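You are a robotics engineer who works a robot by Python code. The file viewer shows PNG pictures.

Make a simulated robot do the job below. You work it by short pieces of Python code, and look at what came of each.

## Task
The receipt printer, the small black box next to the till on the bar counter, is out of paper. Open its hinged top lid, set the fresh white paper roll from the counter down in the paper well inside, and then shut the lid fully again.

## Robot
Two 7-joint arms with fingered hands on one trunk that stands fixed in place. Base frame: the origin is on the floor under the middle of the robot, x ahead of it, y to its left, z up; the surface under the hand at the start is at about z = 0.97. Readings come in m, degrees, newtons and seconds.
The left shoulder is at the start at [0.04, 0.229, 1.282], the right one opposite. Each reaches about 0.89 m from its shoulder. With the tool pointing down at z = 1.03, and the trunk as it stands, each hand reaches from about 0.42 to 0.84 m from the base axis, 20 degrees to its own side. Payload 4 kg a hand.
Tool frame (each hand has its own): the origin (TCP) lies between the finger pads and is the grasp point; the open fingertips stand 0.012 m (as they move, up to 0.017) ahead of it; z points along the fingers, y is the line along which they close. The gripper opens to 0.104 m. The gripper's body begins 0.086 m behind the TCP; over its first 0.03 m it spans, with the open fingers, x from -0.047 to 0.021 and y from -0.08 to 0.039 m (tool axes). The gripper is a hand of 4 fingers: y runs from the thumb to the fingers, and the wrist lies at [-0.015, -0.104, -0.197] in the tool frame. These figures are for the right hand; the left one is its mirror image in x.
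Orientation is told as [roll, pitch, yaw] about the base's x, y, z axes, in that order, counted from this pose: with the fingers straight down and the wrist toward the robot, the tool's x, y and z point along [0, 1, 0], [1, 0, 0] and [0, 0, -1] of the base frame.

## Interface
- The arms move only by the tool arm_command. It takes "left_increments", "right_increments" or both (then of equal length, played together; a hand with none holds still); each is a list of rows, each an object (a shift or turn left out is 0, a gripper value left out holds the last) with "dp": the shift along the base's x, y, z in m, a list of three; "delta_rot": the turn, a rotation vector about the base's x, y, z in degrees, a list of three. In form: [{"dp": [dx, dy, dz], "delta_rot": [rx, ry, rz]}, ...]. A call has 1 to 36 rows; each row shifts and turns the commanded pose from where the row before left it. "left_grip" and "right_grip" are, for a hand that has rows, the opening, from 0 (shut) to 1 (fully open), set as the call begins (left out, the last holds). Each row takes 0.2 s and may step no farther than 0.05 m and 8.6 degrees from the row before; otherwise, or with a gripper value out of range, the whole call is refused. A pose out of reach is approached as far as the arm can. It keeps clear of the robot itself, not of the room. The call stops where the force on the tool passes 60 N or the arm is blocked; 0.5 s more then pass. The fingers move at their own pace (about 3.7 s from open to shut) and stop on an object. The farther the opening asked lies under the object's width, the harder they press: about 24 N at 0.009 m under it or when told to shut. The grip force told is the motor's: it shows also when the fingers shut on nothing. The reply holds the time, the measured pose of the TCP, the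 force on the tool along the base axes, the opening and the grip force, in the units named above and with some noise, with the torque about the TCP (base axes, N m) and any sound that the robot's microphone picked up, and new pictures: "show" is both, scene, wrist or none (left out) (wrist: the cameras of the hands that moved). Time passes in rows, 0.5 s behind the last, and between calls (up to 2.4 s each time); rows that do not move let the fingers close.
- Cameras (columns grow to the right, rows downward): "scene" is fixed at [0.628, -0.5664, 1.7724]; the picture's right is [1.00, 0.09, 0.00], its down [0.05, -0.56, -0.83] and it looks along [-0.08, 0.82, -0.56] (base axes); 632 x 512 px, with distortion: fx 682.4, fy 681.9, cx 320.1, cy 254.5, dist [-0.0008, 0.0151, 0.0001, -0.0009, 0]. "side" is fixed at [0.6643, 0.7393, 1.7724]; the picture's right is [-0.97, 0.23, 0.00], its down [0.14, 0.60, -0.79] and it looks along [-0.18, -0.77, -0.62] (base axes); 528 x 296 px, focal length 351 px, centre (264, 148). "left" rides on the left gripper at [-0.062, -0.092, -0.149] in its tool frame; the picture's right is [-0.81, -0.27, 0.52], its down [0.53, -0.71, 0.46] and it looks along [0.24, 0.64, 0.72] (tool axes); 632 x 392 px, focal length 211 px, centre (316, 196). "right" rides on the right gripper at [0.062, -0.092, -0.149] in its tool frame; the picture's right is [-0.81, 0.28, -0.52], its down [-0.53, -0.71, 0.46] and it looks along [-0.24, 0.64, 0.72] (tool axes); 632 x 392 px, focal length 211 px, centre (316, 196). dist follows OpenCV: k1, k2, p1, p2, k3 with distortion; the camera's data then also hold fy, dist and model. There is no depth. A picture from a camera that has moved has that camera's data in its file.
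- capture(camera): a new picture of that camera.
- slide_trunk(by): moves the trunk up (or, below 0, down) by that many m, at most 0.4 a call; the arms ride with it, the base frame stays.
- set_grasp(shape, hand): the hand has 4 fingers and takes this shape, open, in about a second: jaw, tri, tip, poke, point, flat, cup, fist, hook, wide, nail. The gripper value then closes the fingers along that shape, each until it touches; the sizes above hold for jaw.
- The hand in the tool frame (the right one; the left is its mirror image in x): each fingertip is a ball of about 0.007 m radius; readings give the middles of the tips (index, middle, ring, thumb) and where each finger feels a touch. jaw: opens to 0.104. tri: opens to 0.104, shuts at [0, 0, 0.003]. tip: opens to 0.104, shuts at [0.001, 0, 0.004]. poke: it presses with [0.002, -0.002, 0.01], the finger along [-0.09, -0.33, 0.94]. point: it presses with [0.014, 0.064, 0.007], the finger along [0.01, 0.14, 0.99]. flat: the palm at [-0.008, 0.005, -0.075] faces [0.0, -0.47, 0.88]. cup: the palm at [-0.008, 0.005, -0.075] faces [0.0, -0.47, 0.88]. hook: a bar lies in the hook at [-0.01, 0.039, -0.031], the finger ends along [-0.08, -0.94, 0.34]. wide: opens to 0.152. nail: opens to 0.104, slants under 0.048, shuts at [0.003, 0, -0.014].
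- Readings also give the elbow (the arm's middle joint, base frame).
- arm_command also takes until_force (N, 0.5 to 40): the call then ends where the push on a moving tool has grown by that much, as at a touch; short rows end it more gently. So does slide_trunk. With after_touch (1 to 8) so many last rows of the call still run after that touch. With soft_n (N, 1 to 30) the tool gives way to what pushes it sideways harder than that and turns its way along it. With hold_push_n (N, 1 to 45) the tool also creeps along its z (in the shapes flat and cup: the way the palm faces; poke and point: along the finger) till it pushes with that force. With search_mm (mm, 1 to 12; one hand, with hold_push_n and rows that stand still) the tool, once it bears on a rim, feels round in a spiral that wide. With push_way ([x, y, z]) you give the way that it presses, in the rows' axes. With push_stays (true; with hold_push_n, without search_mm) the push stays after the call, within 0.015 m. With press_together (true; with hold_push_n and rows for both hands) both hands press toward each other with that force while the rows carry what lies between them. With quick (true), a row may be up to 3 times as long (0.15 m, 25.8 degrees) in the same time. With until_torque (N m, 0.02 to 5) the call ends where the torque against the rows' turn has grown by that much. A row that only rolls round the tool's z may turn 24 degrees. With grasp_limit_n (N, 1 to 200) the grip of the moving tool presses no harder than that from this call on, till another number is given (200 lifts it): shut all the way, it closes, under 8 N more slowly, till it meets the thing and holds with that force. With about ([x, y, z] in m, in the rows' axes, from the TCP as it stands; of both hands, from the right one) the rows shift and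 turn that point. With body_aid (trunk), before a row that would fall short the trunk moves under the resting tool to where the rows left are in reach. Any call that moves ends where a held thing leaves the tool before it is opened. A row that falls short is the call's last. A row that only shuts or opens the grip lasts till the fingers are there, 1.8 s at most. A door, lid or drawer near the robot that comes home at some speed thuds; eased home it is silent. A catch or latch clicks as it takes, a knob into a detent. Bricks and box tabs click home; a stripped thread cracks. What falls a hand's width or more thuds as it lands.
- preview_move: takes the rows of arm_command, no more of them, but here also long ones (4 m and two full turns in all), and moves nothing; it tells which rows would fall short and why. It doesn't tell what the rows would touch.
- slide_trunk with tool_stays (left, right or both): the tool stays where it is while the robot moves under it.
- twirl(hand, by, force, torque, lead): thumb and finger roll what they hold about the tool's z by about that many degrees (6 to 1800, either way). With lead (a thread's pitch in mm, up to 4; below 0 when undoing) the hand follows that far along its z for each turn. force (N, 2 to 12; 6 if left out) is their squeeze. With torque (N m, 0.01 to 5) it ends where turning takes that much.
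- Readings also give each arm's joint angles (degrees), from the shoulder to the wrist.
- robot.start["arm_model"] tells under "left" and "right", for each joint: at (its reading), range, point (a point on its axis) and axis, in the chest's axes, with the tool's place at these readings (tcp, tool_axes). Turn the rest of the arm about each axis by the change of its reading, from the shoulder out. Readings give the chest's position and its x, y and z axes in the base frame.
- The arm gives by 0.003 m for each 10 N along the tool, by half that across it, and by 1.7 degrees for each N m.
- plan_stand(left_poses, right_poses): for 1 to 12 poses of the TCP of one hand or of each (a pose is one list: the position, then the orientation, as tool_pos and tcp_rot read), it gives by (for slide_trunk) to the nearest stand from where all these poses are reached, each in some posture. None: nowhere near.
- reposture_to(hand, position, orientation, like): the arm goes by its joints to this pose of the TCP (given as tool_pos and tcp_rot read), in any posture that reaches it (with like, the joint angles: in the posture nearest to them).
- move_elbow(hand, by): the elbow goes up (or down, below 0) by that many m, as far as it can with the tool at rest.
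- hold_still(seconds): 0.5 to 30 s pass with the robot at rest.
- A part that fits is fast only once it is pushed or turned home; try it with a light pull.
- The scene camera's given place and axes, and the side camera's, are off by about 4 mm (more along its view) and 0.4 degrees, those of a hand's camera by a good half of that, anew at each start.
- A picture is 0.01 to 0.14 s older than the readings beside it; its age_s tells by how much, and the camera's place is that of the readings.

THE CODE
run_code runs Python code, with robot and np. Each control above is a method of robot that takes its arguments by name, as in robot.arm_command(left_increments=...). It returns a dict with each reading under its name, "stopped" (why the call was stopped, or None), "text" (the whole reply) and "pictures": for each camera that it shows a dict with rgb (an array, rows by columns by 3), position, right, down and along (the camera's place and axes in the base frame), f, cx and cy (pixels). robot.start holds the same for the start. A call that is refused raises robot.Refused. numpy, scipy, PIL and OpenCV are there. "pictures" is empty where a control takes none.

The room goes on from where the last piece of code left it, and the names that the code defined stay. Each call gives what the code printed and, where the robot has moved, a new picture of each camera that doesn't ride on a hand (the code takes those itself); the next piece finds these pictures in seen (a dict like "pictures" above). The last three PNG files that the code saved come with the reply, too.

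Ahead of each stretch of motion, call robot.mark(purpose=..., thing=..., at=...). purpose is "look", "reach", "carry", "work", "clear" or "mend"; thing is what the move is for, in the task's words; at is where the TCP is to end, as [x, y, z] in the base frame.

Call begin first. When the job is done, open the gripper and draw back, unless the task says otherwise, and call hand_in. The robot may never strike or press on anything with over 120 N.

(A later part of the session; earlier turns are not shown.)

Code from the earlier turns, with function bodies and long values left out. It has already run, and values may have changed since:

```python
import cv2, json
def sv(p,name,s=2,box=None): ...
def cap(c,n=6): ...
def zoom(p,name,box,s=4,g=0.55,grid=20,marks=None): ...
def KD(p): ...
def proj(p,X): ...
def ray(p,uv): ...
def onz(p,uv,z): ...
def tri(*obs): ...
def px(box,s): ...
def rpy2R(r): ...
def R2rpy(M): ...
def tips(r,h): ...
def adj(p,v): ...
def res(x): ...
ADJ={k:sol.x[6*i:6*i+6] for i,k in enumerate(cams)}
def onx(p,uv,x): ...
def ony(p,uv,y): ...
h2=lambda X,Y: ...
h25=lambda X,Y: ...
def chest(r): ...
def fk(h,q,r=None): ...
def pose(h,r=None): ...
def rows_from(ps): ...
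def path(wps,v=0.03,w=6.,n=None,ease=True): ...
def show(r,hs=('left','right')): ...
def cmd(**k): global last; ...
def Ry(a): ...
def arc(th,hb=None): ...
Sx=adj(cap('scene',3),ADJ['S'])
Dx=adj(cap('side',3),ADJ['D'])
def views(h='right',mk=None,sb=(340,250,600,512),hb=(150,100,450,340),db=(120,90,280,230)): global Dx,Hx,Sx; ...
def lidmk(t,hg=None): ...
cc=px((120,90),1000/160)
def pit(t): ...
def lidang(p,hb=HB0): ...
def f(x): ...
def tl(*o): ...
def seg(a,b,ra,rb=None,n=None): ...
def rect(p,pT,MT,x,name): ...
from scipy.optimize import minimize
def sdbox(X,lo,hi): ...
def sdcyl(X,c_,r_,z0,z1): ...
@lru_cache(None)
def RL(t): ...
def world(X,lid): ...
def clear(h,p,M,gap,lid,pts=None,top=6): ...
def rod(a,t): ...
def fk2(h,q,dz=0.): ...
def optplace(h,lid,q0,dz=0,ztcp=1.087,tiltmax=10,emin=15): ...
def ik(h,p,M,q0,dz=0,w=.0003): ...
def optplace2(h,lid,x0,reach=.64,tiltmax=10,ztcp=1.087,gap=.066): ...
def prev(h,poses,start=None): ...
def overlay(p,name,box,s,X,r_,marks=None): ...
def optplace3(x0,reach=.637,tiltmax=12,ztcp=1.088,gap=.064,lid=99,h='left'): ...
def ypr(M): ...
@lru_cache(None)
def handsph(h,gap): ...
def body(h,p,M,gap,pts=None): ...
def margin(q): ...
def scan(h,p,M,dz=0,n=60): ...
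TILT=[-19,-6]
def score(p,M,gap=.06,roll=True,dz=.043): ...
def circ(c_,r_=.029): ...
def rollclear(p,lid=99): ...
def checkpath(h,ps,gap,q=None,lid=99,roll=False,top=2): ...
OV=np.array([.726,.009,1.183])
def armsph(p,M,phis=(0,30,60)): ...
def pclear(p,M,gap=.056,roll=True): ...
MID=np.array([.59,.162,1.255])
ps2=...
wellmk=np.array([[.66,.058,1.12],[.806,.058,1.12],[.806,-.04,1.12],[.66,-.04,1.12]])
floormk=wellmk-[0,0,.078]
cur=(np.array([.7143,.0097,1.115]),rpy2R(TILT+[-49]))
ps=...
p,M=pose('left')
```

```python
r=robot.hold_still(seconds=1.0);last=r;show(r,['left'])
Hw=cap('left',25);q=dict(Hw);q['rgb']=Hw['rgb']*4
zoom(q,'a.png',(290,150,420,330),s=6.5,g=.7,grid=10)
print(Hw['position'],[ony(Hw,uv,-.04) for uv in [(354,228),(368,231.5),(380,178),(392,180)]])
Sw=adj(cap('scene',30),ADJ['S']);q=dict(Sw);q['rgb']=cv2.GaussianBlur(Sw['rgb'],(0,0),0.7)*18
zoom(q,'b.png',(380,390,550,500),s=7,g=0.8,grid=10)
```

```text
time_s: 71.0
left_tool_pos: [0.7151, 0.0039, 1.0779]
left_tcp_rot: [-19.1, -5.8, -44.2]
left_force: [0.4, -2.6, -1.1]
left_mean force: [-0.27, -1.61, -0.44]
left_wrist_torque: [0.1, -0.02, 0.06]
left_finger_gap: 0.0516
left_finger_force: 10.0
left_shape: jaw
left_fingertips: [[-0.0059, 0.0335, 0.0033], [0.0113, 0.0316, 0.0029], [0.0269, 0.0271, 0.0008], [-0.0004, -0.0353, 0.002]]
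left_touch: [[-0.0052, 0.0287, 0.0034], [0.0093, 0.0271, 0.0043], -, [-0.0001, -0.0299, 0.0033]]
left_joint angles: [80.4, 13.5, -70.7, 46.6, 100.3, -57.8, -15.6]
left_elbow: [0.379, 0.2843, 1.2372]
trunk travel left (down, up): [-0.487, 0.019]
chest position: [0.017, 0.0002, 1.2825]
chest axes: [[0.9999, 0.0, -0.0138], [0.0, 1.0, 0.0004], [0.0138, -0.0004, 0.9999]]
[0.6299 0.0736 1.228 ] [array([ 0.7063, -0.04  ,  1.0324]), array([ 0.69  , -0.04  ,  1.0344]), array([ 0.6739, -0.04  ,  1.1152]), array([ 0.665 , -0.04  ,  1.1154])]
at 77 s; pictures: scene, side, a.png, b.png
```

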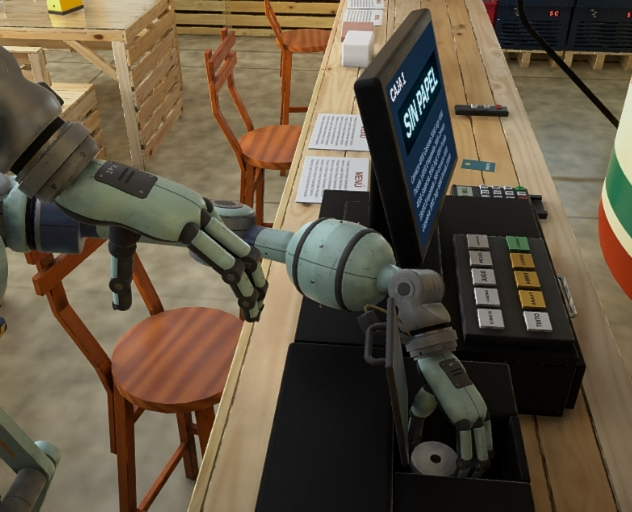

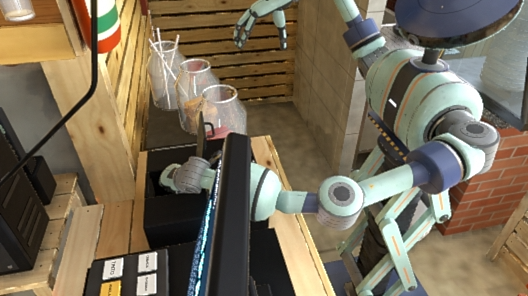

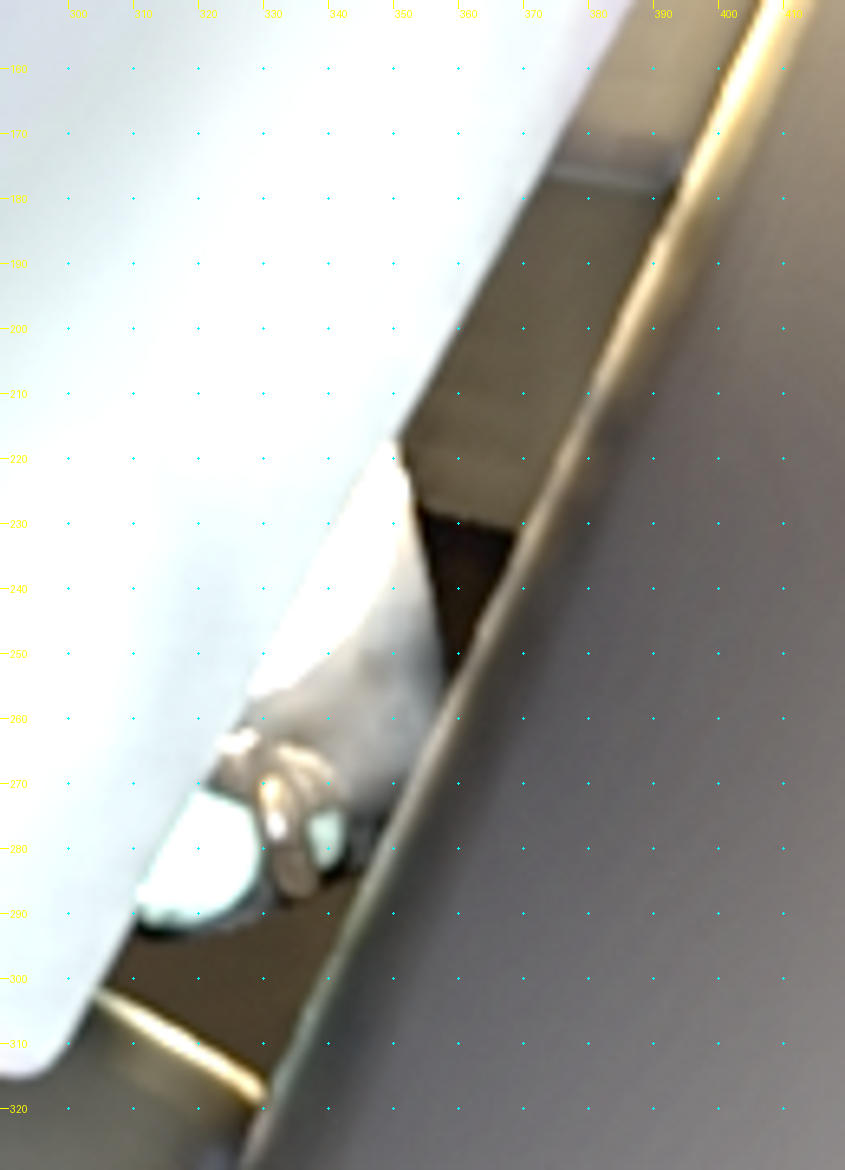

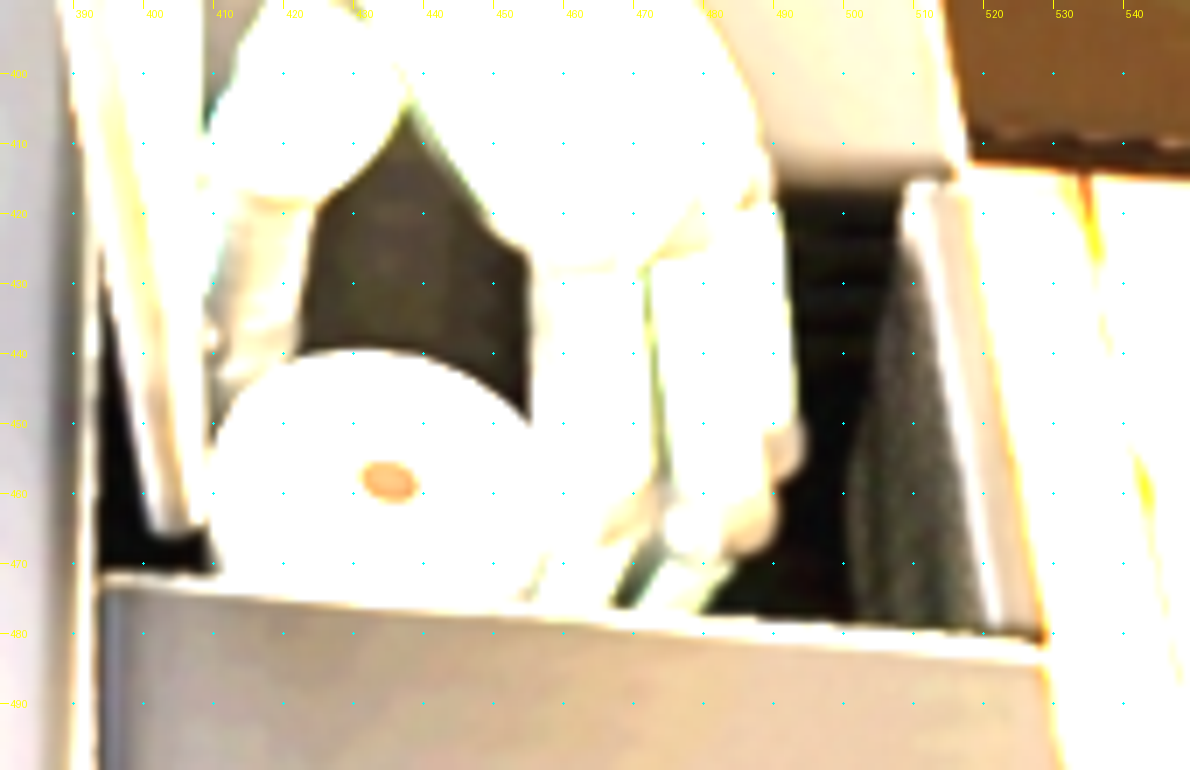

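```python
print(clear('left',np.array([.7152,.005,1.0785]),rpy2R(TILT+[-44]),.054,99))
for z in (1.076,1.073,1.07):
  for gp in (.054,.062):
    x=np.array([.716,.003,-.043])
    s=minimize(lambda x:-score(np.array([x[0],x[1],z]),rpy2R(TILT+[x[2]*1000]),gp),x,method='Nelder-Mead',options=dict(xatol=1e-5,fatol=1e-6,initial_simplex=x+np.r_[np.zeros((1,3)),np.eye(3)*.003]));x=s.x
    p=np.array([x[0],x[1],z]);M=rpy2R(TILT+[x[2]*1000]);print(gp,p,round(x[2]*1000,1),clear('left',p,M,gp,99,top=6))
```

```text
[(2, 'thumb', 'wl'), (7, 'cam', 'lid'), (7, 'fing', 'wr'), (8, 'thumb', 'lid'), (9, 'palm', 'lid'), (10, 'flange', 'lid')]
0.054 [0.7132 0.0018 1.076 ] -43.5 [(4, 'fing', 'wr'), (4, 'thumb', 'wl'), (5, 'cam', 'lid'), (5, 'flange', 'lid'), (6, 'palm', 'lid'), (6, 'thumb', 'lid')]
0.062 [0.7171 0.0024 1.076 ] -42.0 [(3, 'fing', 'wr'), (3, 'thumb', 'wl'), (4, 'cam', 'lid'), (6, 'flange', 'lid'), (8, 'palm', 'lid'), (9, 'thumb', 'lid')]
0.054 [0.7136 0.0015 1.073 ] -43.5 [(4, 'fing', 'wr'), (4, 'thumb', 'wl'), (5, 'cam', 'lid'), (5, 'flange', 'lid'), (5, 'palm', 'lid'), (7, 'thumb', 'lid')]
0.062 [0.715  0.0022 1.073 ] -41.7 [(3, 'fing', 'wr'), (3, 'thumb', 'wl'), (4, 'cam', 'lid'), (4, 'flange', 'lid'), (5, 'palm', 'lid'), (7, 'thumb', 'lid')]
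0.054 [0.7163 0.0013 1.07  ] -43.5 [(4, 'fing', 'wr'), (4, 'thumb', 'wl'), (5, 'cam', 'lid'), (6, 'flange', 'lid'), (8, 'palm', 'lid'), (10, 'thumb', 'lid')]
0.062 [0.7152 0.002  1.07  ] -41.8 [(3, 'fing', 'wr'), (3, 'thumb', 'wl'), (4, 'cam', 'lid'), (4, 'flange', 'lid'), (5, 'palm', 'lid'), (8, 'thumb', 'lid')]
at 77 s; pictures: none, as the robot has not moved
```

```python
cur=(np.array([.7152,.0052,1.078]),rpy2R(TILT+[-44]))
ps=[cur]+[(np.array([x,y,z]),rpy2R(TILT+[yw])) for x,y,z,yw in [(.7155,.003,1.0772,-43.4),(.7158,.0017,1.0757,-43),(.716,.0012,1.074,-42.8),(.716,.001,1.0723,-42.8),(.716,.001,1.0706,-42.8),(.716,.001,1.069,-42.8)]]
r=cmd(left_increments=rows_from(ps),until_force=3)
r=robot.hold_still(seconds=0.6);last=r;show(r,['left'])
p,M=pose('left')
views('left',mk=[circ(p+[0,0,.0135]),wellmk]+lidmk(99),sb=(330,240,560,512),hb=(200,100,632,392),db=(120,90,280,240))
```

```text
time_s: 80.0
left_tool_pos: [0.7169, 0.0013, 1.0745]
left_tcp_rot: [-19.1, -5.9, -43.1]
left_force: [0.9, 0.3, 0.5]
left_wrist_torque: [-0.02, -0.01, -0.01]
left_finger_gap: 0.0517
left_finger_force: 11.4
left_shape: jaw
left_fingertips: [[-0.0059, 0.0335, 0.0033], [0.0113, 0.0316, 0.0029], [0.0269, 0.0271, 0.0008], [-0.0004, -0.0353, 0.002]]
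left_touch: [[-0.0058, 0.0278, 0.003], [0.009, 0.0265, 0.0045], -, [0.0005, -0.0313, 0.0029]]
left_joint angles: [80.1, 13.3, -71.0, 46.8, 99.4, -56.8, -14.1]
left_elbow: [0.3807, 0.2806, 1.2332]
left joints allow a turn about the tool's z of: [10.0, -90.0]
trunk travel left (down, up): [-0.487, 0.019]
chest position: [0.017, 0.0006, 1.2825]
chest axes: [[0.9999, 0.0, -0.0138], [0.0, 1.0, 0.0], [0.0138, 0.0, 0.9999]]
stopped in row 5 (left hand): the force on the tool changed by as much as was asked; the commanded pose now lies on the row's line, as far along as the tool got
time_s: 80.7
left_tool_pos: [0.7168, 0.0013, 1.0745]
left_tcp_rot: [-19.1, -5.8, -43.3]
left_force: [0.5, 0.1, 0.6]
left_mean force: [0.27, -0.07, -0.05]
left_wrist_torque: [-0.04, -0.06, 0.01]
left_finger_gap: 0.0517
left_finger_force: 10.6
left_shape: jaw
left_fingertips: [[-0.0059, 0.0335, 0.0033], [0.0113, 0.0316, 0.0029], [0.0269, 0.0271, 0.0008], [-0.0004, -0.0353, 0.002]]
left_touch: [[-0.0046, 0.0283, 0.003], [0.0098, 0.0267, 0.004], -, [0.0014, -0.031, 0.0031]]
left_joint angles: [80.1, 13.3, -71.0, 46.8, 99.5, -56.8, -14.1]
left_elbow: [0.3807, 0.2806, 1.2332]
trunk travel left (down, up): [-0.487, 0.019]
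chest position: [0.0169, 0.0006, 1.2825]
chest axes: [[0.9999, 0.0, -0.0137], [0.0, 1.0, 0.0], [0.0137, 0.0, 0.9999]]
at 82 s; pictures: scene, side, a.png, b.png, c.png
```

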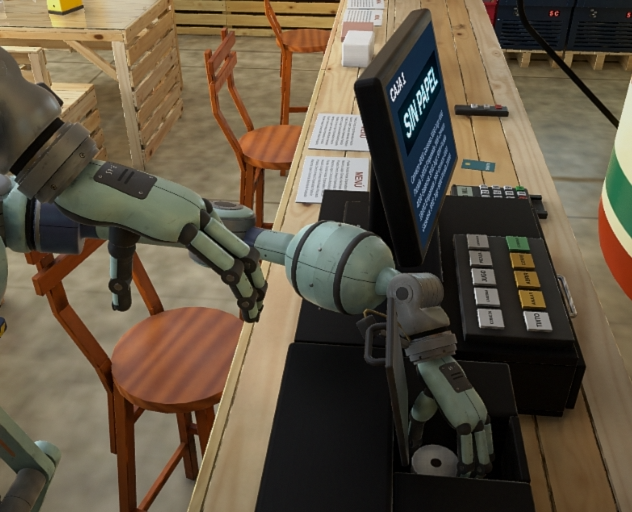

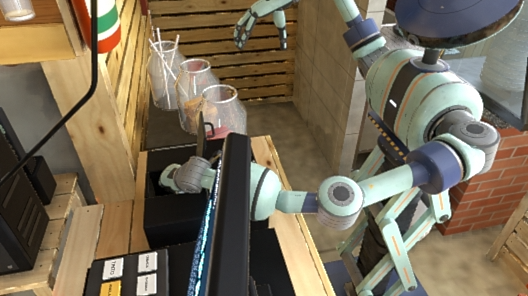

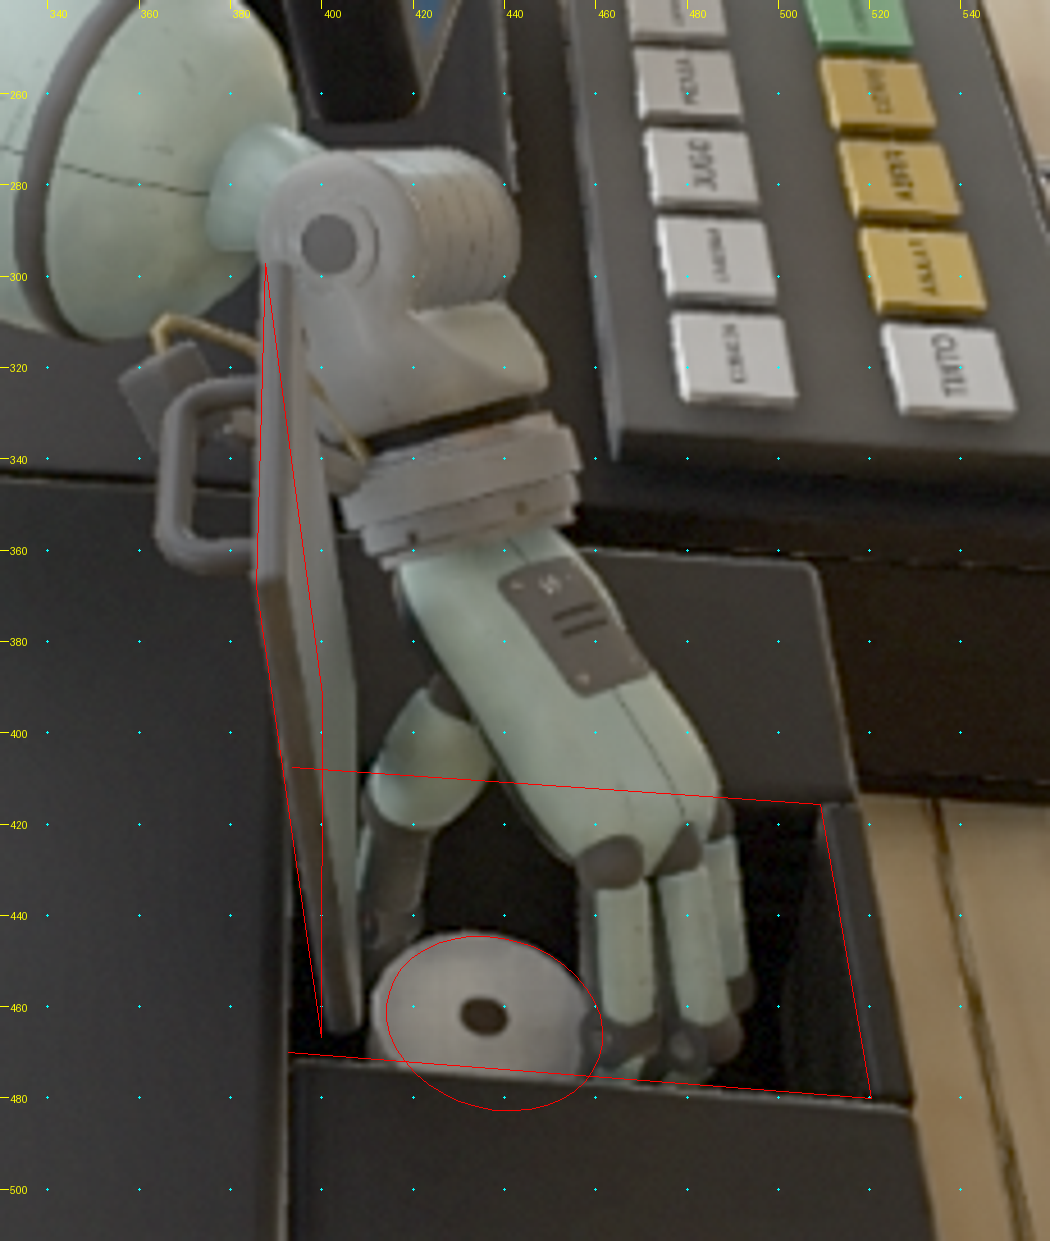

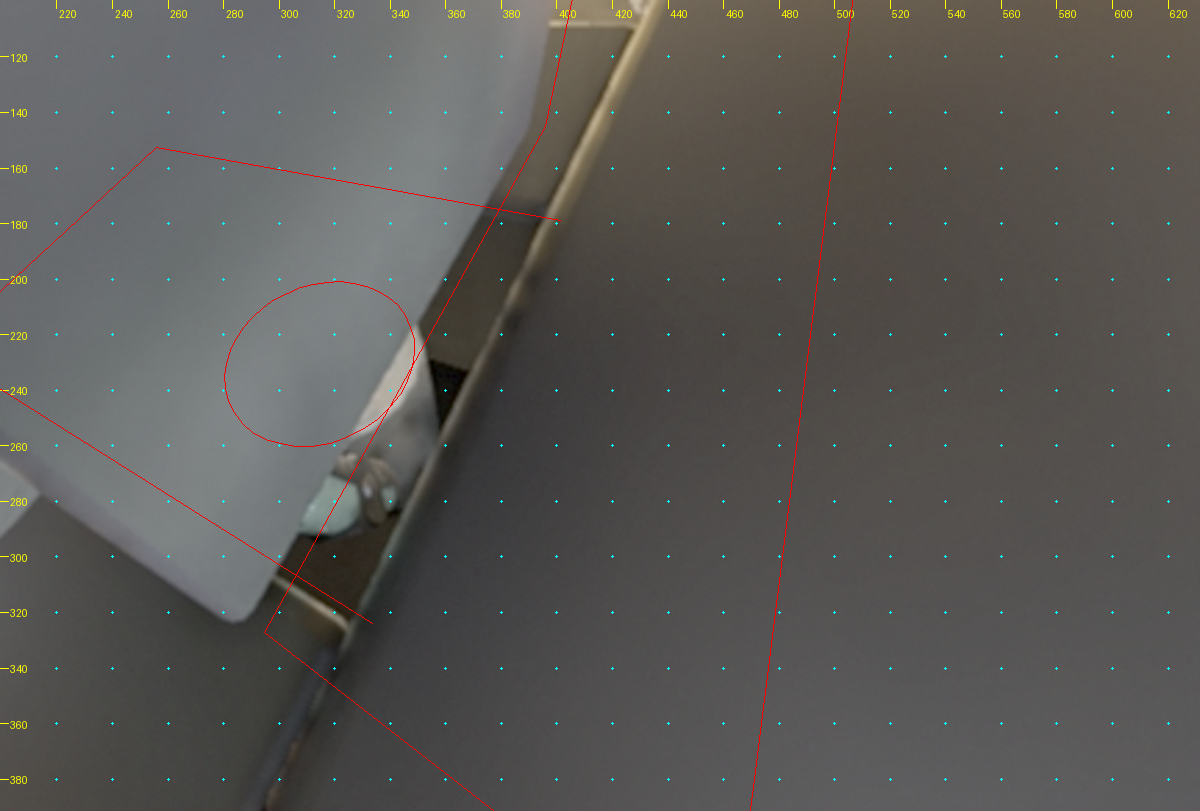

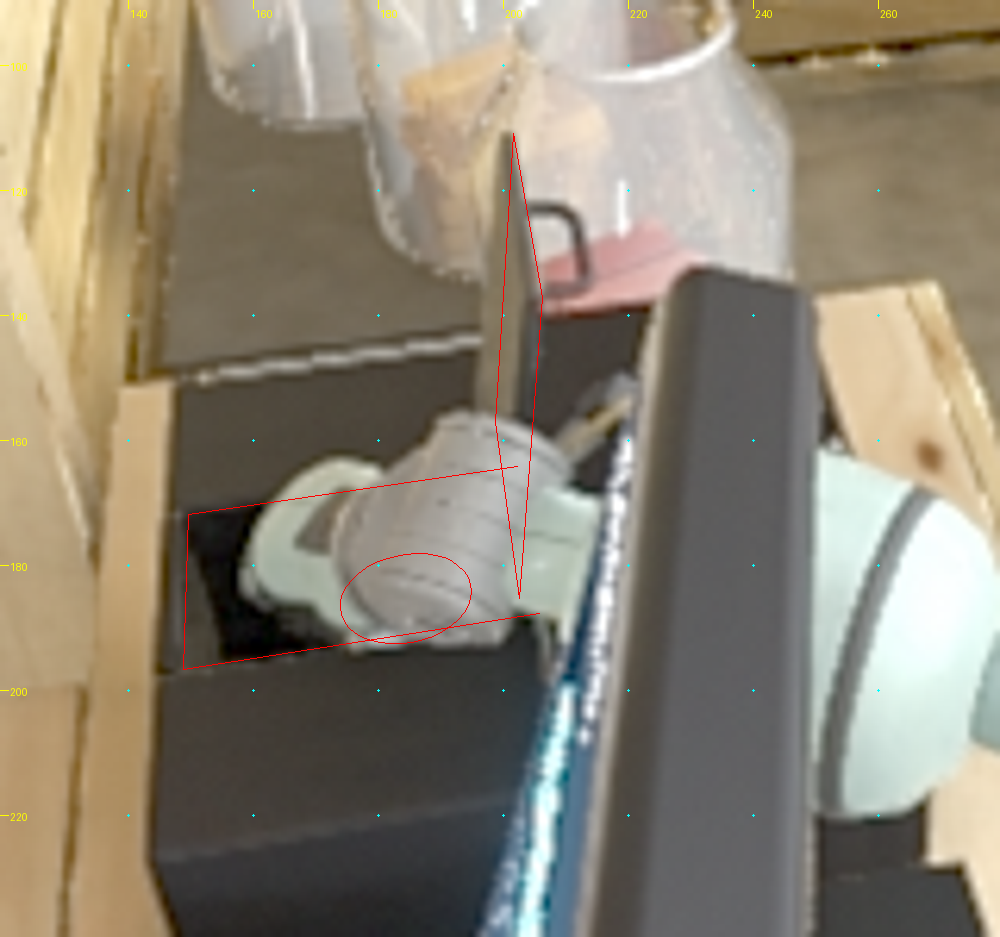

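```python
s1=px((330,240),1050/230)
print('bar',tri((Sx,s1(172,478)),(Dx,cc(583,250))),ony(Sx,s1(172,478),.008),'model',arc(99,np.array([.7976,.008,1.154])))
cur=(np.array([.716,.0013,1.0745]),rpy2R(TILT+[-43]))
psO=path([cur,([.7165,.003,1.085],TILT+[-44.7]),([.7163,.0055,1.097],TILT+[-47.2]),([.715,.0095,1.115],TILT+[-49.3]),([.719,.013,1.145],TILT+[-48]),(OV,TILT+[-42])],n=14)
qq=checkpath('left',psO,.062,top=3)
HBo=np.array([.629,.001,1.2655])
preH=HBo-rpy2R([0,-72,0])[:,2]*.032
psH=path([(OV,TILT+[-42]),([.728,.003,1.25],[-16,-8,-26]),([.695,0,1.335],[-8,-24,-10]),([.625,.001,1.35],[-2,-48,-2]),([.592,.001,1.305],[0,-66,0]),(preH,[0,-72,0])],n=22)
qq=checkpath('left',psH,.04,q=qq)
HBc=np.array([.797,.001,1.1505])
def pit(t): return -np.interp(t,[0,46,99],[27,51,72])
def arcL(t,hb): 
    p=arc(t,hb);p[1]=hb[1];return p
ths=np.linspace(99,0,12)
psK=[(arcL(t,HBc),rpy2R([0,pit(t),0])) for t in ths]
qq=checkpath('left',psK,.004,q=qq,lid=ths)
print(robot.preview_move(left_increments=rows_from(psO[::2]+psH[2::2]+psK))['text'])
```

```text
bar (array([0.6229, 0.009 , 1.2681]), [0.0, 0.0]) [0.6229 0.008  1.269 ] model [0.6235 0.008  1.2677]
[0.716 0.001 1.074] [-19.  -6. -43.] [ 80.  14. -71.  48.  99. -56. -13.] 0.0 [(2, 'fing', 'wr'), (4, 'cam', 'lid'), (4, 'thumb', 'wl')] 
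[0.716 0.002 1.077] [-19.  -6. -43.] [ 80.  14. -71.  48.  99. -57. -14.] 0.0 [(2, 'fing', 'wr'), (4, 'thumb', 'wl'), (5, 'cam', 'lid')] 
[0.716 0.003 1.082] [-19.  -6. -44.] [ 81.  13. -71.  46. 100. -58. -15.] 0.0 [(2, 'fing', 'wr'), (5, 'cam', 'lid'), (5, 'thumb', 'wl')] 
[0.716 0.004 1.091] [-19.  -6. -46.] [ 82.  12. -70.  44. 101. -60. -18.] 0.0 [(3, 'fing', 'wr'), (4, 'cam', 'lid'), (7, 'thumb', 'wl')] 
[0.716 0.006 1.1  ] [-19.  -6. -48.] [ 83.  12. -69.  42. 102. -62. -21.] 0.0 [(4, 'cam', 'lid'), (4, 'fing', 'wr'), (7, 'thumb', 'wl')] 
[0.715 0.008 1.109] [-19.  -6. -49.] [ 83.  11. -68.  41. 103. -64. -22.] 0.0 [(6, 'cam', 'lid'), (6, 'thumb', 'wl'), (7, 'fing', 'wr')] 
[0.715 0.01  1.119] [-19.  -6. -49.] [ 84.  11. -68.  41. 104. -65. -22.] 0.0 [(7, 'thumb', 'wl'), (8, 'cam', 'lid'), (9, 'thumb', 'lid')] 
[0.716 0.012 1.129] [-19.  -6. -49.] [ 85.  11. -68.  41. 104. -66. -22.] 0.0 [(8, 'cam', 'lid'), (9, 'thumb', 'lid'), (10, 'thumb', 'wl')] 
[0.718 0.013 1.138] [-19.  -6. -48.] [ 86.  11. -68.  40. 104. -66. -21.] 0.0 [(9, 'cam', 'lid'), (10, 'thumb', 'lid'), (13, 'thumb', 'wl')] 
[0.719 0.013 1.148] [-19.  -6. -48.] [ 87.  11. -68.  40. 104. -66. -20.] 0.0 [(11, 'thumb', 'lid'), (13, 'cam', 'lid'), (20, 'thumb', 'wl')] 
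[0.721 0.013 1.157] [-19.  -6. -47.] [ 88.  11. -68.  40. 103. -66. -18.] 0.0 [(13, 'thumb', 'lid'), (18, 'cam', 'lid'), (28, 'arm', 'mon')] 
[0.723 0.012 1.167] [-19.  -6. -45.] [ 89.  11. -69.  41. 103. -66. -16.] 0.0 [(16, 'thumb', 'lid'), (24, 'cam', 'lid'), (28, 'arm', 'mon')] 
[0.724 0.011 1.175] [-19.  -6. -44.] [ 89.  12. -69.  42. 102. -65. -13.] 0.0 [(18, 'thumb', 'lid'), (28, 'arm', 'mon'), (29, 'cam', 'lid')] 
[0.726 0.01  1.181] [-19.  -6. -43.] [ 90.  12. -69.  42. 101. -65. -12.] 0.0 [(20, 'thumb', 'lid'), (29, 'arm', 'mon'), (31, 'flange', 'lid')] 
[0.726 0.009 1.183] [-19.  -6. -42.] [ 90.  12. -70.  43. 101. -65. -11.] 0.0 [(20, 'thumb', 'lid'), (29, 'arm', 'mon'), (31, 'flange', 'lid')] 
[0.726 0.009 1.183] [-19.  -6. -42.] [ 90.  12. -70.  43. 101. -65. -11.] 0.0 [(28, 'thumb', 'lid'), (29, 'arm', 'mon')] 
[0.726 0.009 1.187] [-19.  -6. -41.] [ 91.  12. -70.  43. 101. -64.  -9.] 0.0 [(29, 'arm', 'mon'), (29, 'thumb', 'lid')] 
[0.727 0.008 1.196] [-19.  -6. -39.] [ 91.  13. -71.  46.  99. -63.  -5.] 0.0 [(30, 'arm', 'mon'), (30, 'flange', 'lid')] 
[0.727 0.006 1.209] [-18.  -6. -36.] [ 93.  14. -72.  49.  97. -62.   1.] 0.0 [(30, 'flange', 'lid'), (31, 'arm', 'mon')] 
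[0.728 0.005 1.225] [-17.  -7. -32.] [ 95.  15. -74.  52.  94. -61.   9.] 0.0 [(32, 'thumb', 'lid'), (34, 'arm', 'mon')] 
[0.728 0.003 1.245] [-16.  -8. -27.] [ 97.  16. -75.  56.  90. -60.  17.] 0.0 [(32, 'thumb', 'lid'), (38, 'arm', 'mon')] 
[0.727 0.002 1.265] [-15.  -9. -23.] [ 99.  17. -77.  60.  85. -59.  26.] 0.0 [(32, 'thumb', 'lid'), (44, 'arm', 'mon')] 
[0.722 0.001 1.287] [-14. -12. -19.] [102.  19. -79.  66.  79. -59.  35.] 0.0 [(30, 'thumb', 'lid'), (51, 'arm', 'mon')] 
[0.714 0.001 1.307] [-12. -16. -16.] [104.  20. -80.  72.  73. -59.  44.] 0.0 [(29, 'thumb', 'lid'), (61, 'arm', 'mon')] 
[0.705 0.    1.324] [-10. -20. -13.] [106.  21. -81.  78.  66. -61.  53.] 0.0 [(29, 'thumb', 'lid'), (72, 'arm', 'mon')] 
[0.696 0.    1.334] [ -8. -24. -10.] [107.  22. -82.  83.  59. -63.  60.] 0.0 [(29, 'thumb', 'lid'), (79, 'fing', 'lid')] 
[0.685 0.    1.339] [ -7. -28.  -8.] [108.  23. -83.  89.  52. -66.  67.] 0.0 [(27, 'thumb', 'lid'), (75, 'fing', 'lid')] 
[0.672 0.    1.343] [ -5. -32.  -6.] [108.  24. -84.  95.  45. -70.  74.] 0.0 [(28, 'thumb', 'lid'), (70, 'fing', 'lid')] 
[0.656 0.001 1.347] [ -4. -37.  -5.] [108.  24. -85. 101.  38. -74.  79.] 0.0 [(31, 'thumb', 'lid'), (67, 'fing', 'lid')] 
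[0.641 0.001 1.349] [ -3. -42.  -3.] [109.  25. -86. 106.  31. -79.  84.] 0.0 [(36, 'thumb', 'lid'), (66, 'fing', 'lid')] 
[0.628 0.001 1.35 ] [ -2. -47.  -2.] [109.  24. -88. 111.  25. -83.  88.] 0.0 [(42, 'thumb', 'lid'), (68, 'fing', 'lid')] 
[0.616 0.001 1.347] [ -1. -52.  -1.] [108.  24. -90. 114.  19. -88.  91.] 0.0 [(46, 'thumb', 'lid'), (68, 'fing', 'lid')] 
[0.604 0.001 1.336] [ -1. -57.  -1.] [107.  23. -93. 118.  11. -93.  94.] 0.0 [(42, 'thumb', 'lid'), (62, 'fing', 'lid')] 
[0.595 0.001 1.32 ] [ -0. -62.  -0.] [105.  22. -97. 121.   3. -98.  97.] 0.0 [(35, 'thumb', 'lid'), (53, 'fing', 'lid')] 
[0.592 0.001 1.305] [ -0. -66.   0.] [ 104.   21. -101.  121.   -4. -100.  100.] 0.0 [(30, 'thumb', 'lid'), (45, 'fing', 'lid')] 
[0.594 0.001 1.292] [  0. -69.  -0.] [ 102.   21. -104.  121.  -10. -102.  101.] 0.0 [(26, 'thumb', 'lid'), (36, 'fing', 'lid')] 
[0.597 0.001 1.281] [  0. -71.  -0.] [ 101.   20. -106.  120.  -14. -102.  103.] 0.0 [(24, 'thumb', 'lid'), (28, 'fing', 'lid')] 
[0.599 0.001 1.275] [ -0. -72.   0.] [ 100.   20. -108.  119.  -15. -103.  104.] 0.0 [(23, 'fing', 'lid'), (24, 'thumb', 'lid')] 
[0.627 0.001 1.268] [  0. -72.   0.] [  99.   20. -108.  114.  -16.  -98.  106.] 0.0 [(-6, 'fing', 'lid'), (-3, 'thumb', 'lid')] 
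[0.648 0.001 1.272] [  0. -68.   0.] [ 100.   20. -106.  111.  -11.  -93.  105.] 0.0 [(-5, 'fing', 'lid'), (-3, 'thumb', 'lid')] 
[0.669 0.001 1.272] [  0. -65.   0.] [ 101.   20. -105.  107.   -7.  -88.  104.] 0.0 [(-5, 'fing', 'lid'), (-3, 'thumb', 'lid')] 
[0.69  0.001 1.269] [  0. -61.   0.] [ 101.   20. -103.  103.   -3.  -83.  103.] 0.0 [(-4, 'fing', 'lid'), (-3, 'thumb', 'lid')] 
[0.711 0.001 1.263] [  0. -58.   0.] [ 101.   19. -102.   98.    1.  -79.  102.] 0.0 [(-4, 'fing', 'lid'), (-3, 'thumb', 'lid')] 
[0.73  0.001 1.254] [  0. -54.   0.] [ 100.   18. -102.   93.    5.  -74.  100.] 0.0 [(-3, 'fing', 'lid'), (-3, 'thumb', 'lid')] 
[0.748 0.001 1.242] [  0. -50.   0.] [ 100.   17. -101.   88.    9.  -70.   98.] 0.0 [(-3, 'fing', 'lid'), (-3, 'thumb', 'lid')] 
[0.763 0.001 1.227] [  0. -46.   0.] [  99.   15. -101.   83.   14.  -66.   95.] 0.0 [(-3, 'fing', 'lid'), (-3, 'thumb', 'lid')] 
[0.776 0.001 1.21 ] [  0. -41.   0.] [  99.   14. -100.   78.   19.  -62.   91.] 0.0 [(-4, 'thumb', 'lid'), (-3, 'fing', 'lid')] 
[0.786 0.001 1.192] [  0. -36.   0.] [  98.   12. -100.   73.   25.  -59.   87.] 0.0 [(-4, 'fing', 'lid'), (-4, 'thumb', 'lid')] 
[0.793 0.001 1.171] [  0. -32.   0.] [  97.   10. -100.   68.   30.  -57.   83.] 0.0 [(-4, 'fing', 'lid'), (-4, 'thumb', 'lid')] 
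[0.797 0.001 1.15 ] [  0. -27.   0.] [ 95.   8. -99.  63.  36. -55.  78.] 0.0 [(-5, 'thumb', 'lid'), (-4, 'fing', 'lid')] 
every row is in reach
left fingertips at the last pose, as now bent (base frame): [[0.829, -0.005, 1.162], [0.828, 0.012, 1.162], [0.822, 0.028, 1.163], [0.767, 0.0, 1.131]]
at 84 s; pictures: scene, side
```

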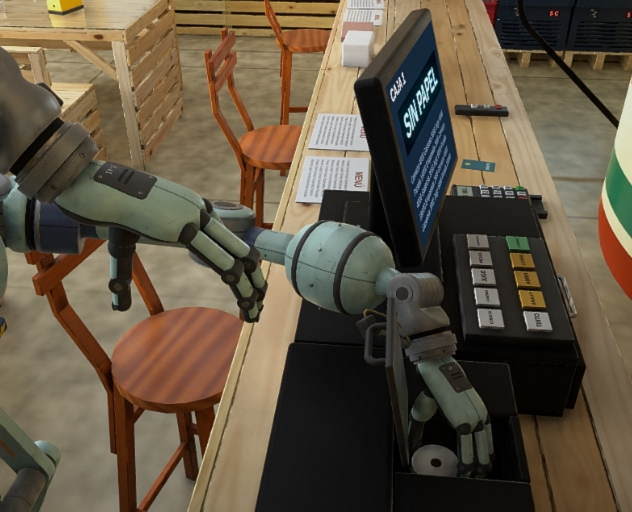

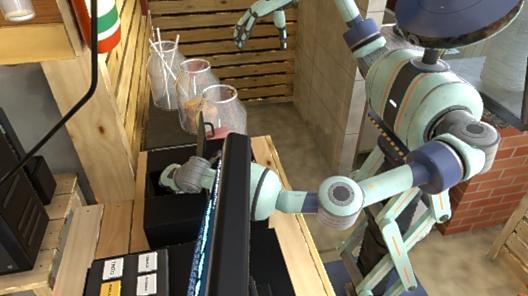

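```python
robot.mark(purpose='clear',thing='fresh white paper roll',at=list(map(float,OV)))
r=cmd(left_increments=[{}],left_grip=0.595)
if r['left_finger_gap']>0.058 and r['left_finger_force']<2:
    r=cmd(left_increments=rows_from(psO),until_force=6)
views('left',mk=[circ(np.array([.715,.0015,1.088])),wellmk]+lidmk(99),sb=(330,240,560,512),hb=(200,100,632,392),db=(120,90,280,240))
X1,r1,_=body('right',*pose('right'),.1,fk2('right',np.array(last['right_joint angles']))[2])
o=[]
for p,M in psH:
    X2,r2,_=body('left',p,M,.04);o.append(round(float((np.linalg.norm(X1[:,None]-X2,axis=2)-r1[:,None]-r2).min()),3))
print(o)
```

```text
time_s: 85.0
left_tool_pos: [0.7167, 0.0014, 1.0743]
left_tcp_rot: [-19.1, -5.8, -43.3]
left_force: [-0.5, -1.0, 0.1]
left_mean force: [-0.06, -0.09, 0.22]
left_wrist_torque: [-0.01, -0.02, -0.03]
left_finger_gap: 0.0618
left_finger_force: 0.1
left_shape: jaw
left_fingertips: [[-0.0062, 0.0375, 0.0042], [0.0112, 0.0383, 0.0033], [0.0273, 0.035, -0.0002], [0.0, -0.0396, 0.0032]]
left_joint angles: [80.1, 13.2, -71.0, 46.7, 99.5, -56.9, -14.1]
left_elbow: [0.3807, 0.2806, 1.2332]
left joints allow a turn about the tool's z of: [10.0, -90.0]
trunk travel left (down, up): [-0.487, 0.019]
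chest position: [0.0169, 0.0006, 1.2825]
chest axes: [[0.9999, 0.0, -0.0137], [0.0, 1.0, 0.0], [0.0137, 0.0, 0.9999]]
time_s: 90.4
left_tool_pos: [0.7254, 0.0084, 1.1836]
left_tcp_rot: [-19.1, -5.6, -41.7]
left_force: [-0.4, -0.9, -0.2]
left_wrist_torque: [-0.02, -0.01, 0.0]
left_finger_gap: 0.0612
left_finger_force: 0.0
left_shape: jaw
left_fingertips: [[-0.0064, 0.0379, 0.0038], [0.0112, 0.0383, 0.0033], [0.027, 0.0396, 0.0003], [-0.0001, -0.039, 0.0028]]
left_joint angles: [89.6, 11.2, -67.2, 41.7, 98.9, -65.8, -10.7]
left_elbow: [0.3821, 0.2673, 1.2905]
left joints allow a turn about the tool's z of: [0.0, -70.0]
trunk travel left (down, up): [-0.487, 0.019]
chest position: [0.0169, 0.0005, 1.2825]
chest axes: [[0.9999, 0.0, -0.0137], [0.0, 1.0, 0.0001], [0.0137, -0.0001, 0.9999]]
[0.212, 0.208, 0.2, 0.188, 0.172, 0.156, 0.14, 0.122, 0.104, 0.088, 0.075, 0.068, 0.065, 0.068, 0.062, 0.054, 0.054, 0.068, 0.094, 0.105, 0.114, 0.122, 0.127]
at 91 s; pictures: scene, side, a.png, b.png, c.png
```

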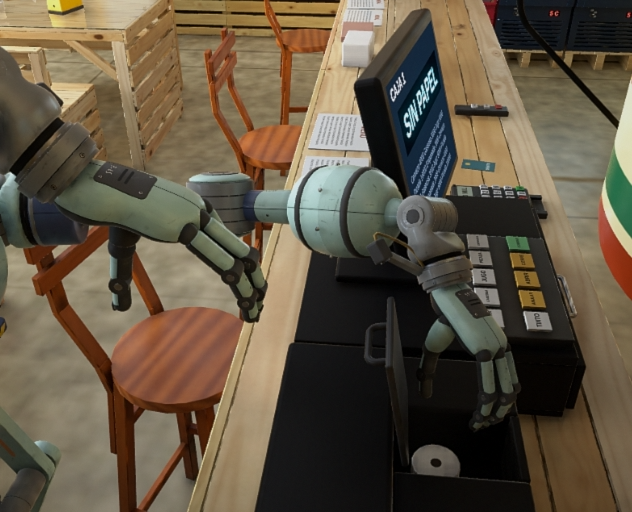

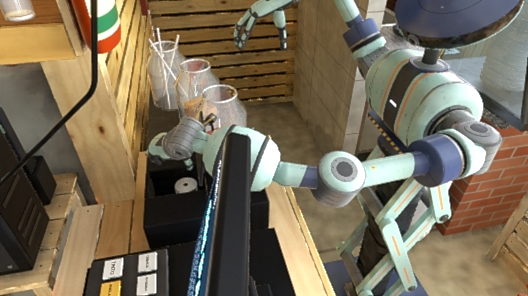

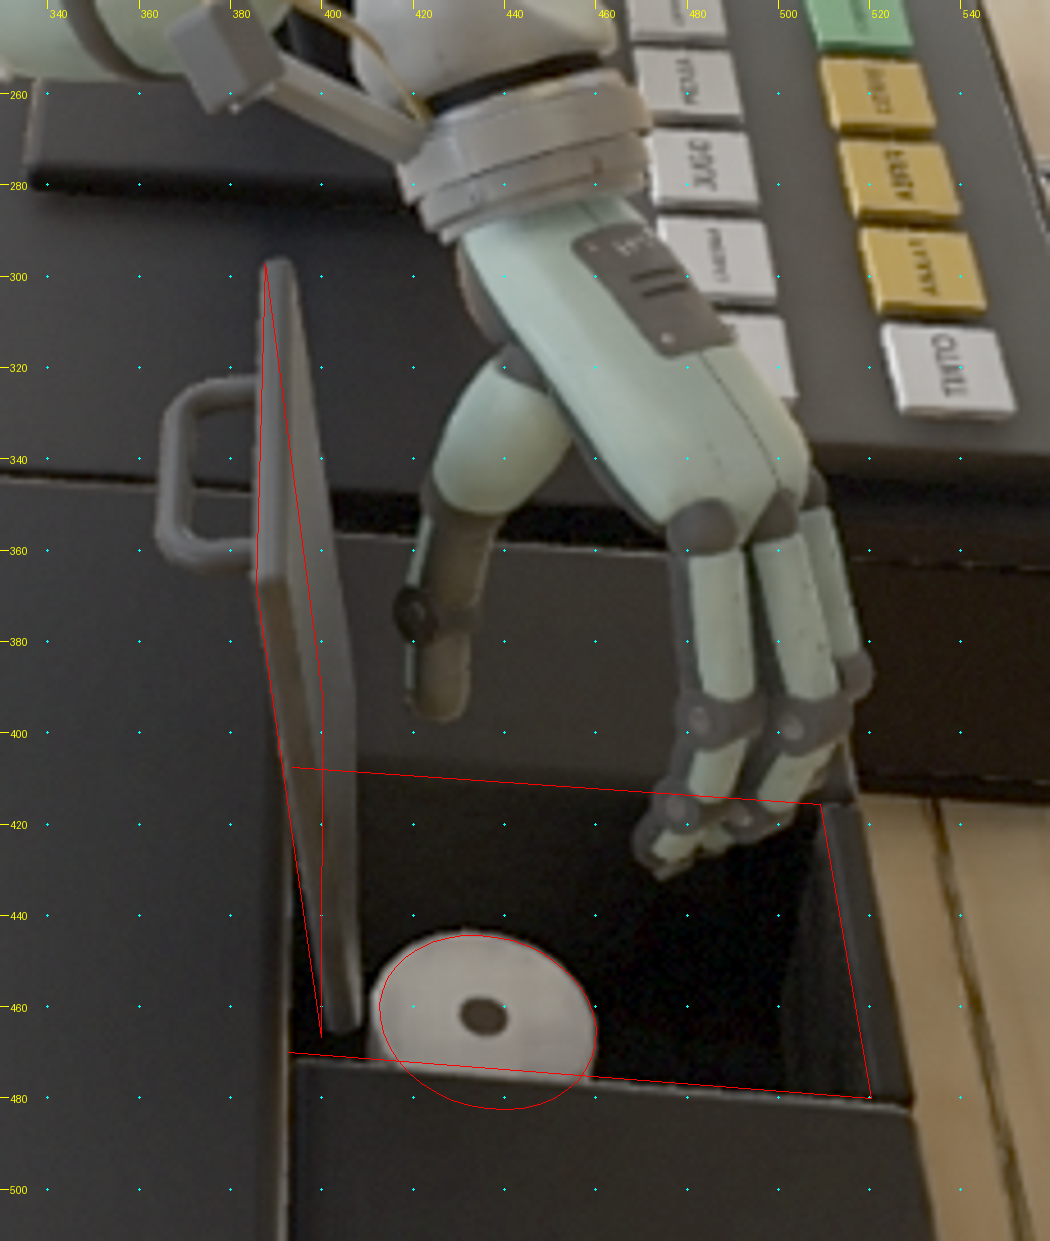

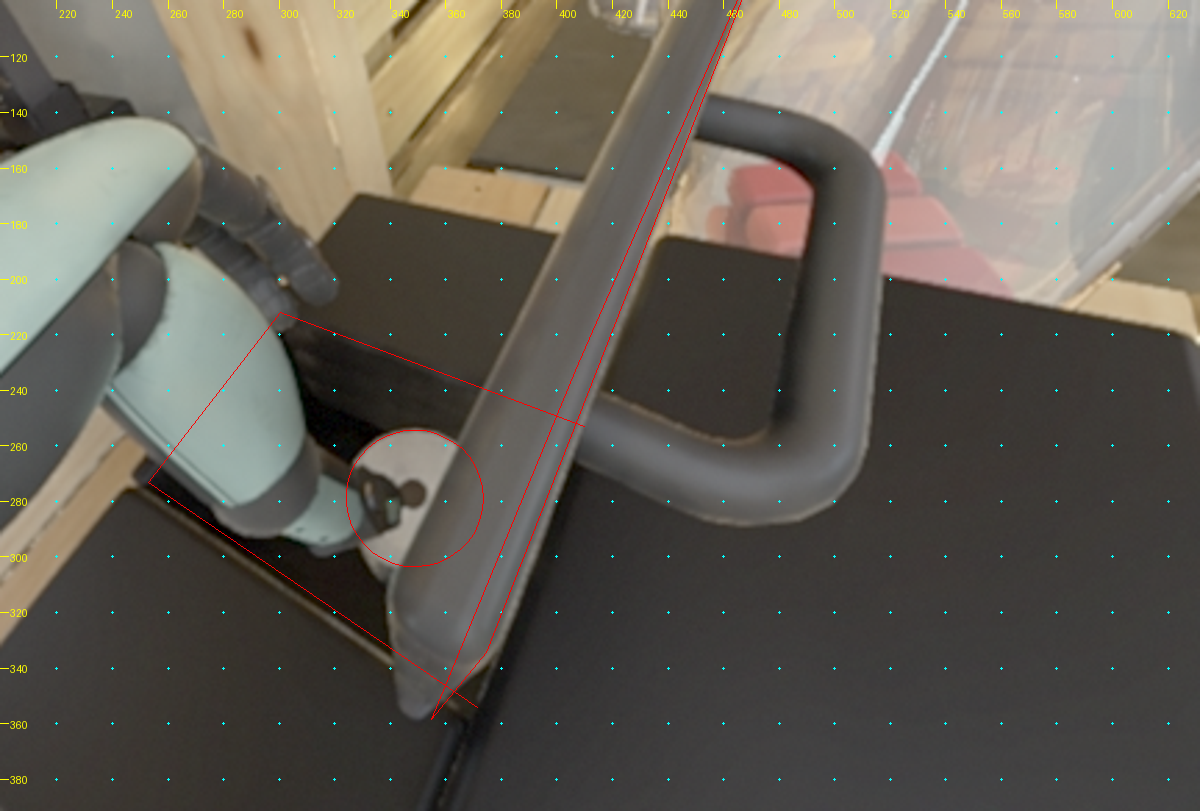

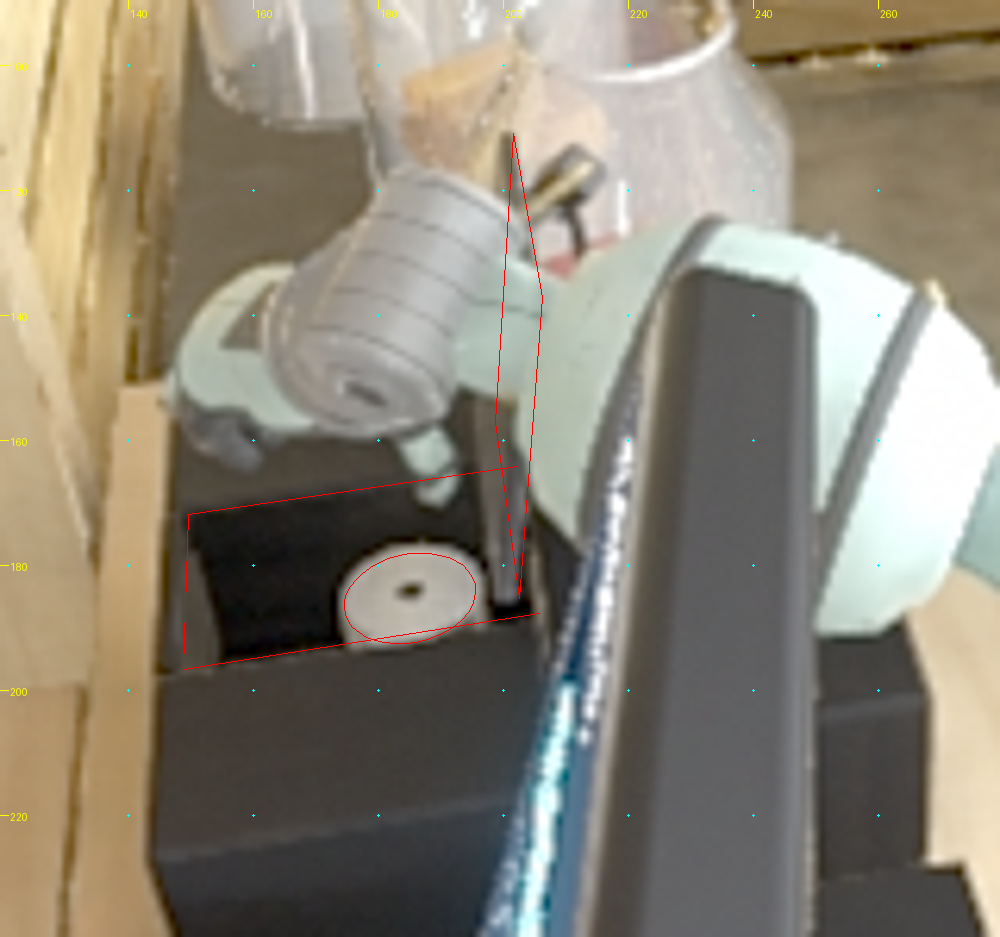

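```python
HBo=np.array([.625,.001,1.2672]);MH=rpy2R([0,-72,0])
preH=HBo-MH[:,2]*.026
psH=path([(OV+[-.0003,-.0003,.0003],TILT+[-41.8]),([.728,.003,1.25],[-16,-8,-26]),([.695,0.003,1.333],[-8,-24,-10]),([.625,.004,1.342],[-2,-49,-2]),([.595,.002,1.302],[0,-66,0]),(preH,MH)],n=22)
robot.mark(purpose='reach',thing='handle of the printer lid',at=list(map(float,HBo)))
r=cmd(left_increments=rows_from(psH),left_grip=0.19)
barc=np.array([[.6232,-.015,1.268],[.6232,.03,1.268]])
views('left',mk=[barc]+list(tips(r,'left')),sb=(240,230,460,420),hb=(200,100,500,340),db=(160,70,300,190))
```

```text
time_s: 96.1
left_tool_pos: [0.6004, 0.0011, 1.2752]
left_tcp_rot: [0.1, -72.2, 0.1]
left_force: [-0.2, 0.2, -0.2]
left_wrist_torque: [0.0, -0.02, 0.01]
left_finger_gap: 0.0205
left_finger_force: 0.0
left_shape: jaw
left_fingertips: [[-0.0058, 0.0178, 0.0039], [0.0108, 0.0158, 0.0035], [0.0275, 0.017, 0.0], [-0.0006, -0.0185, 0.0032]]
left_joint angles: [101.9, 19.4, -109.4, 118.5, -14.3, -102.4, 105.7]
left_elbow: [0.3689, 0.3169, 1.3414]
left joints allow a turn about the tool's z of: [110.0, -100.0]
trunk travel left (down, up): [-0.487, 0.019]
chest position: [0.0171, -0.0003, 1.2824]
chest axes: [[0.9999, 0.0, -0.0136], [0.0, 1.0, -0.0002], [0.0136, 0.0002, 0.9999]]
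at 97 s; pictures: scene, side, a.png, b.png, c.png
```

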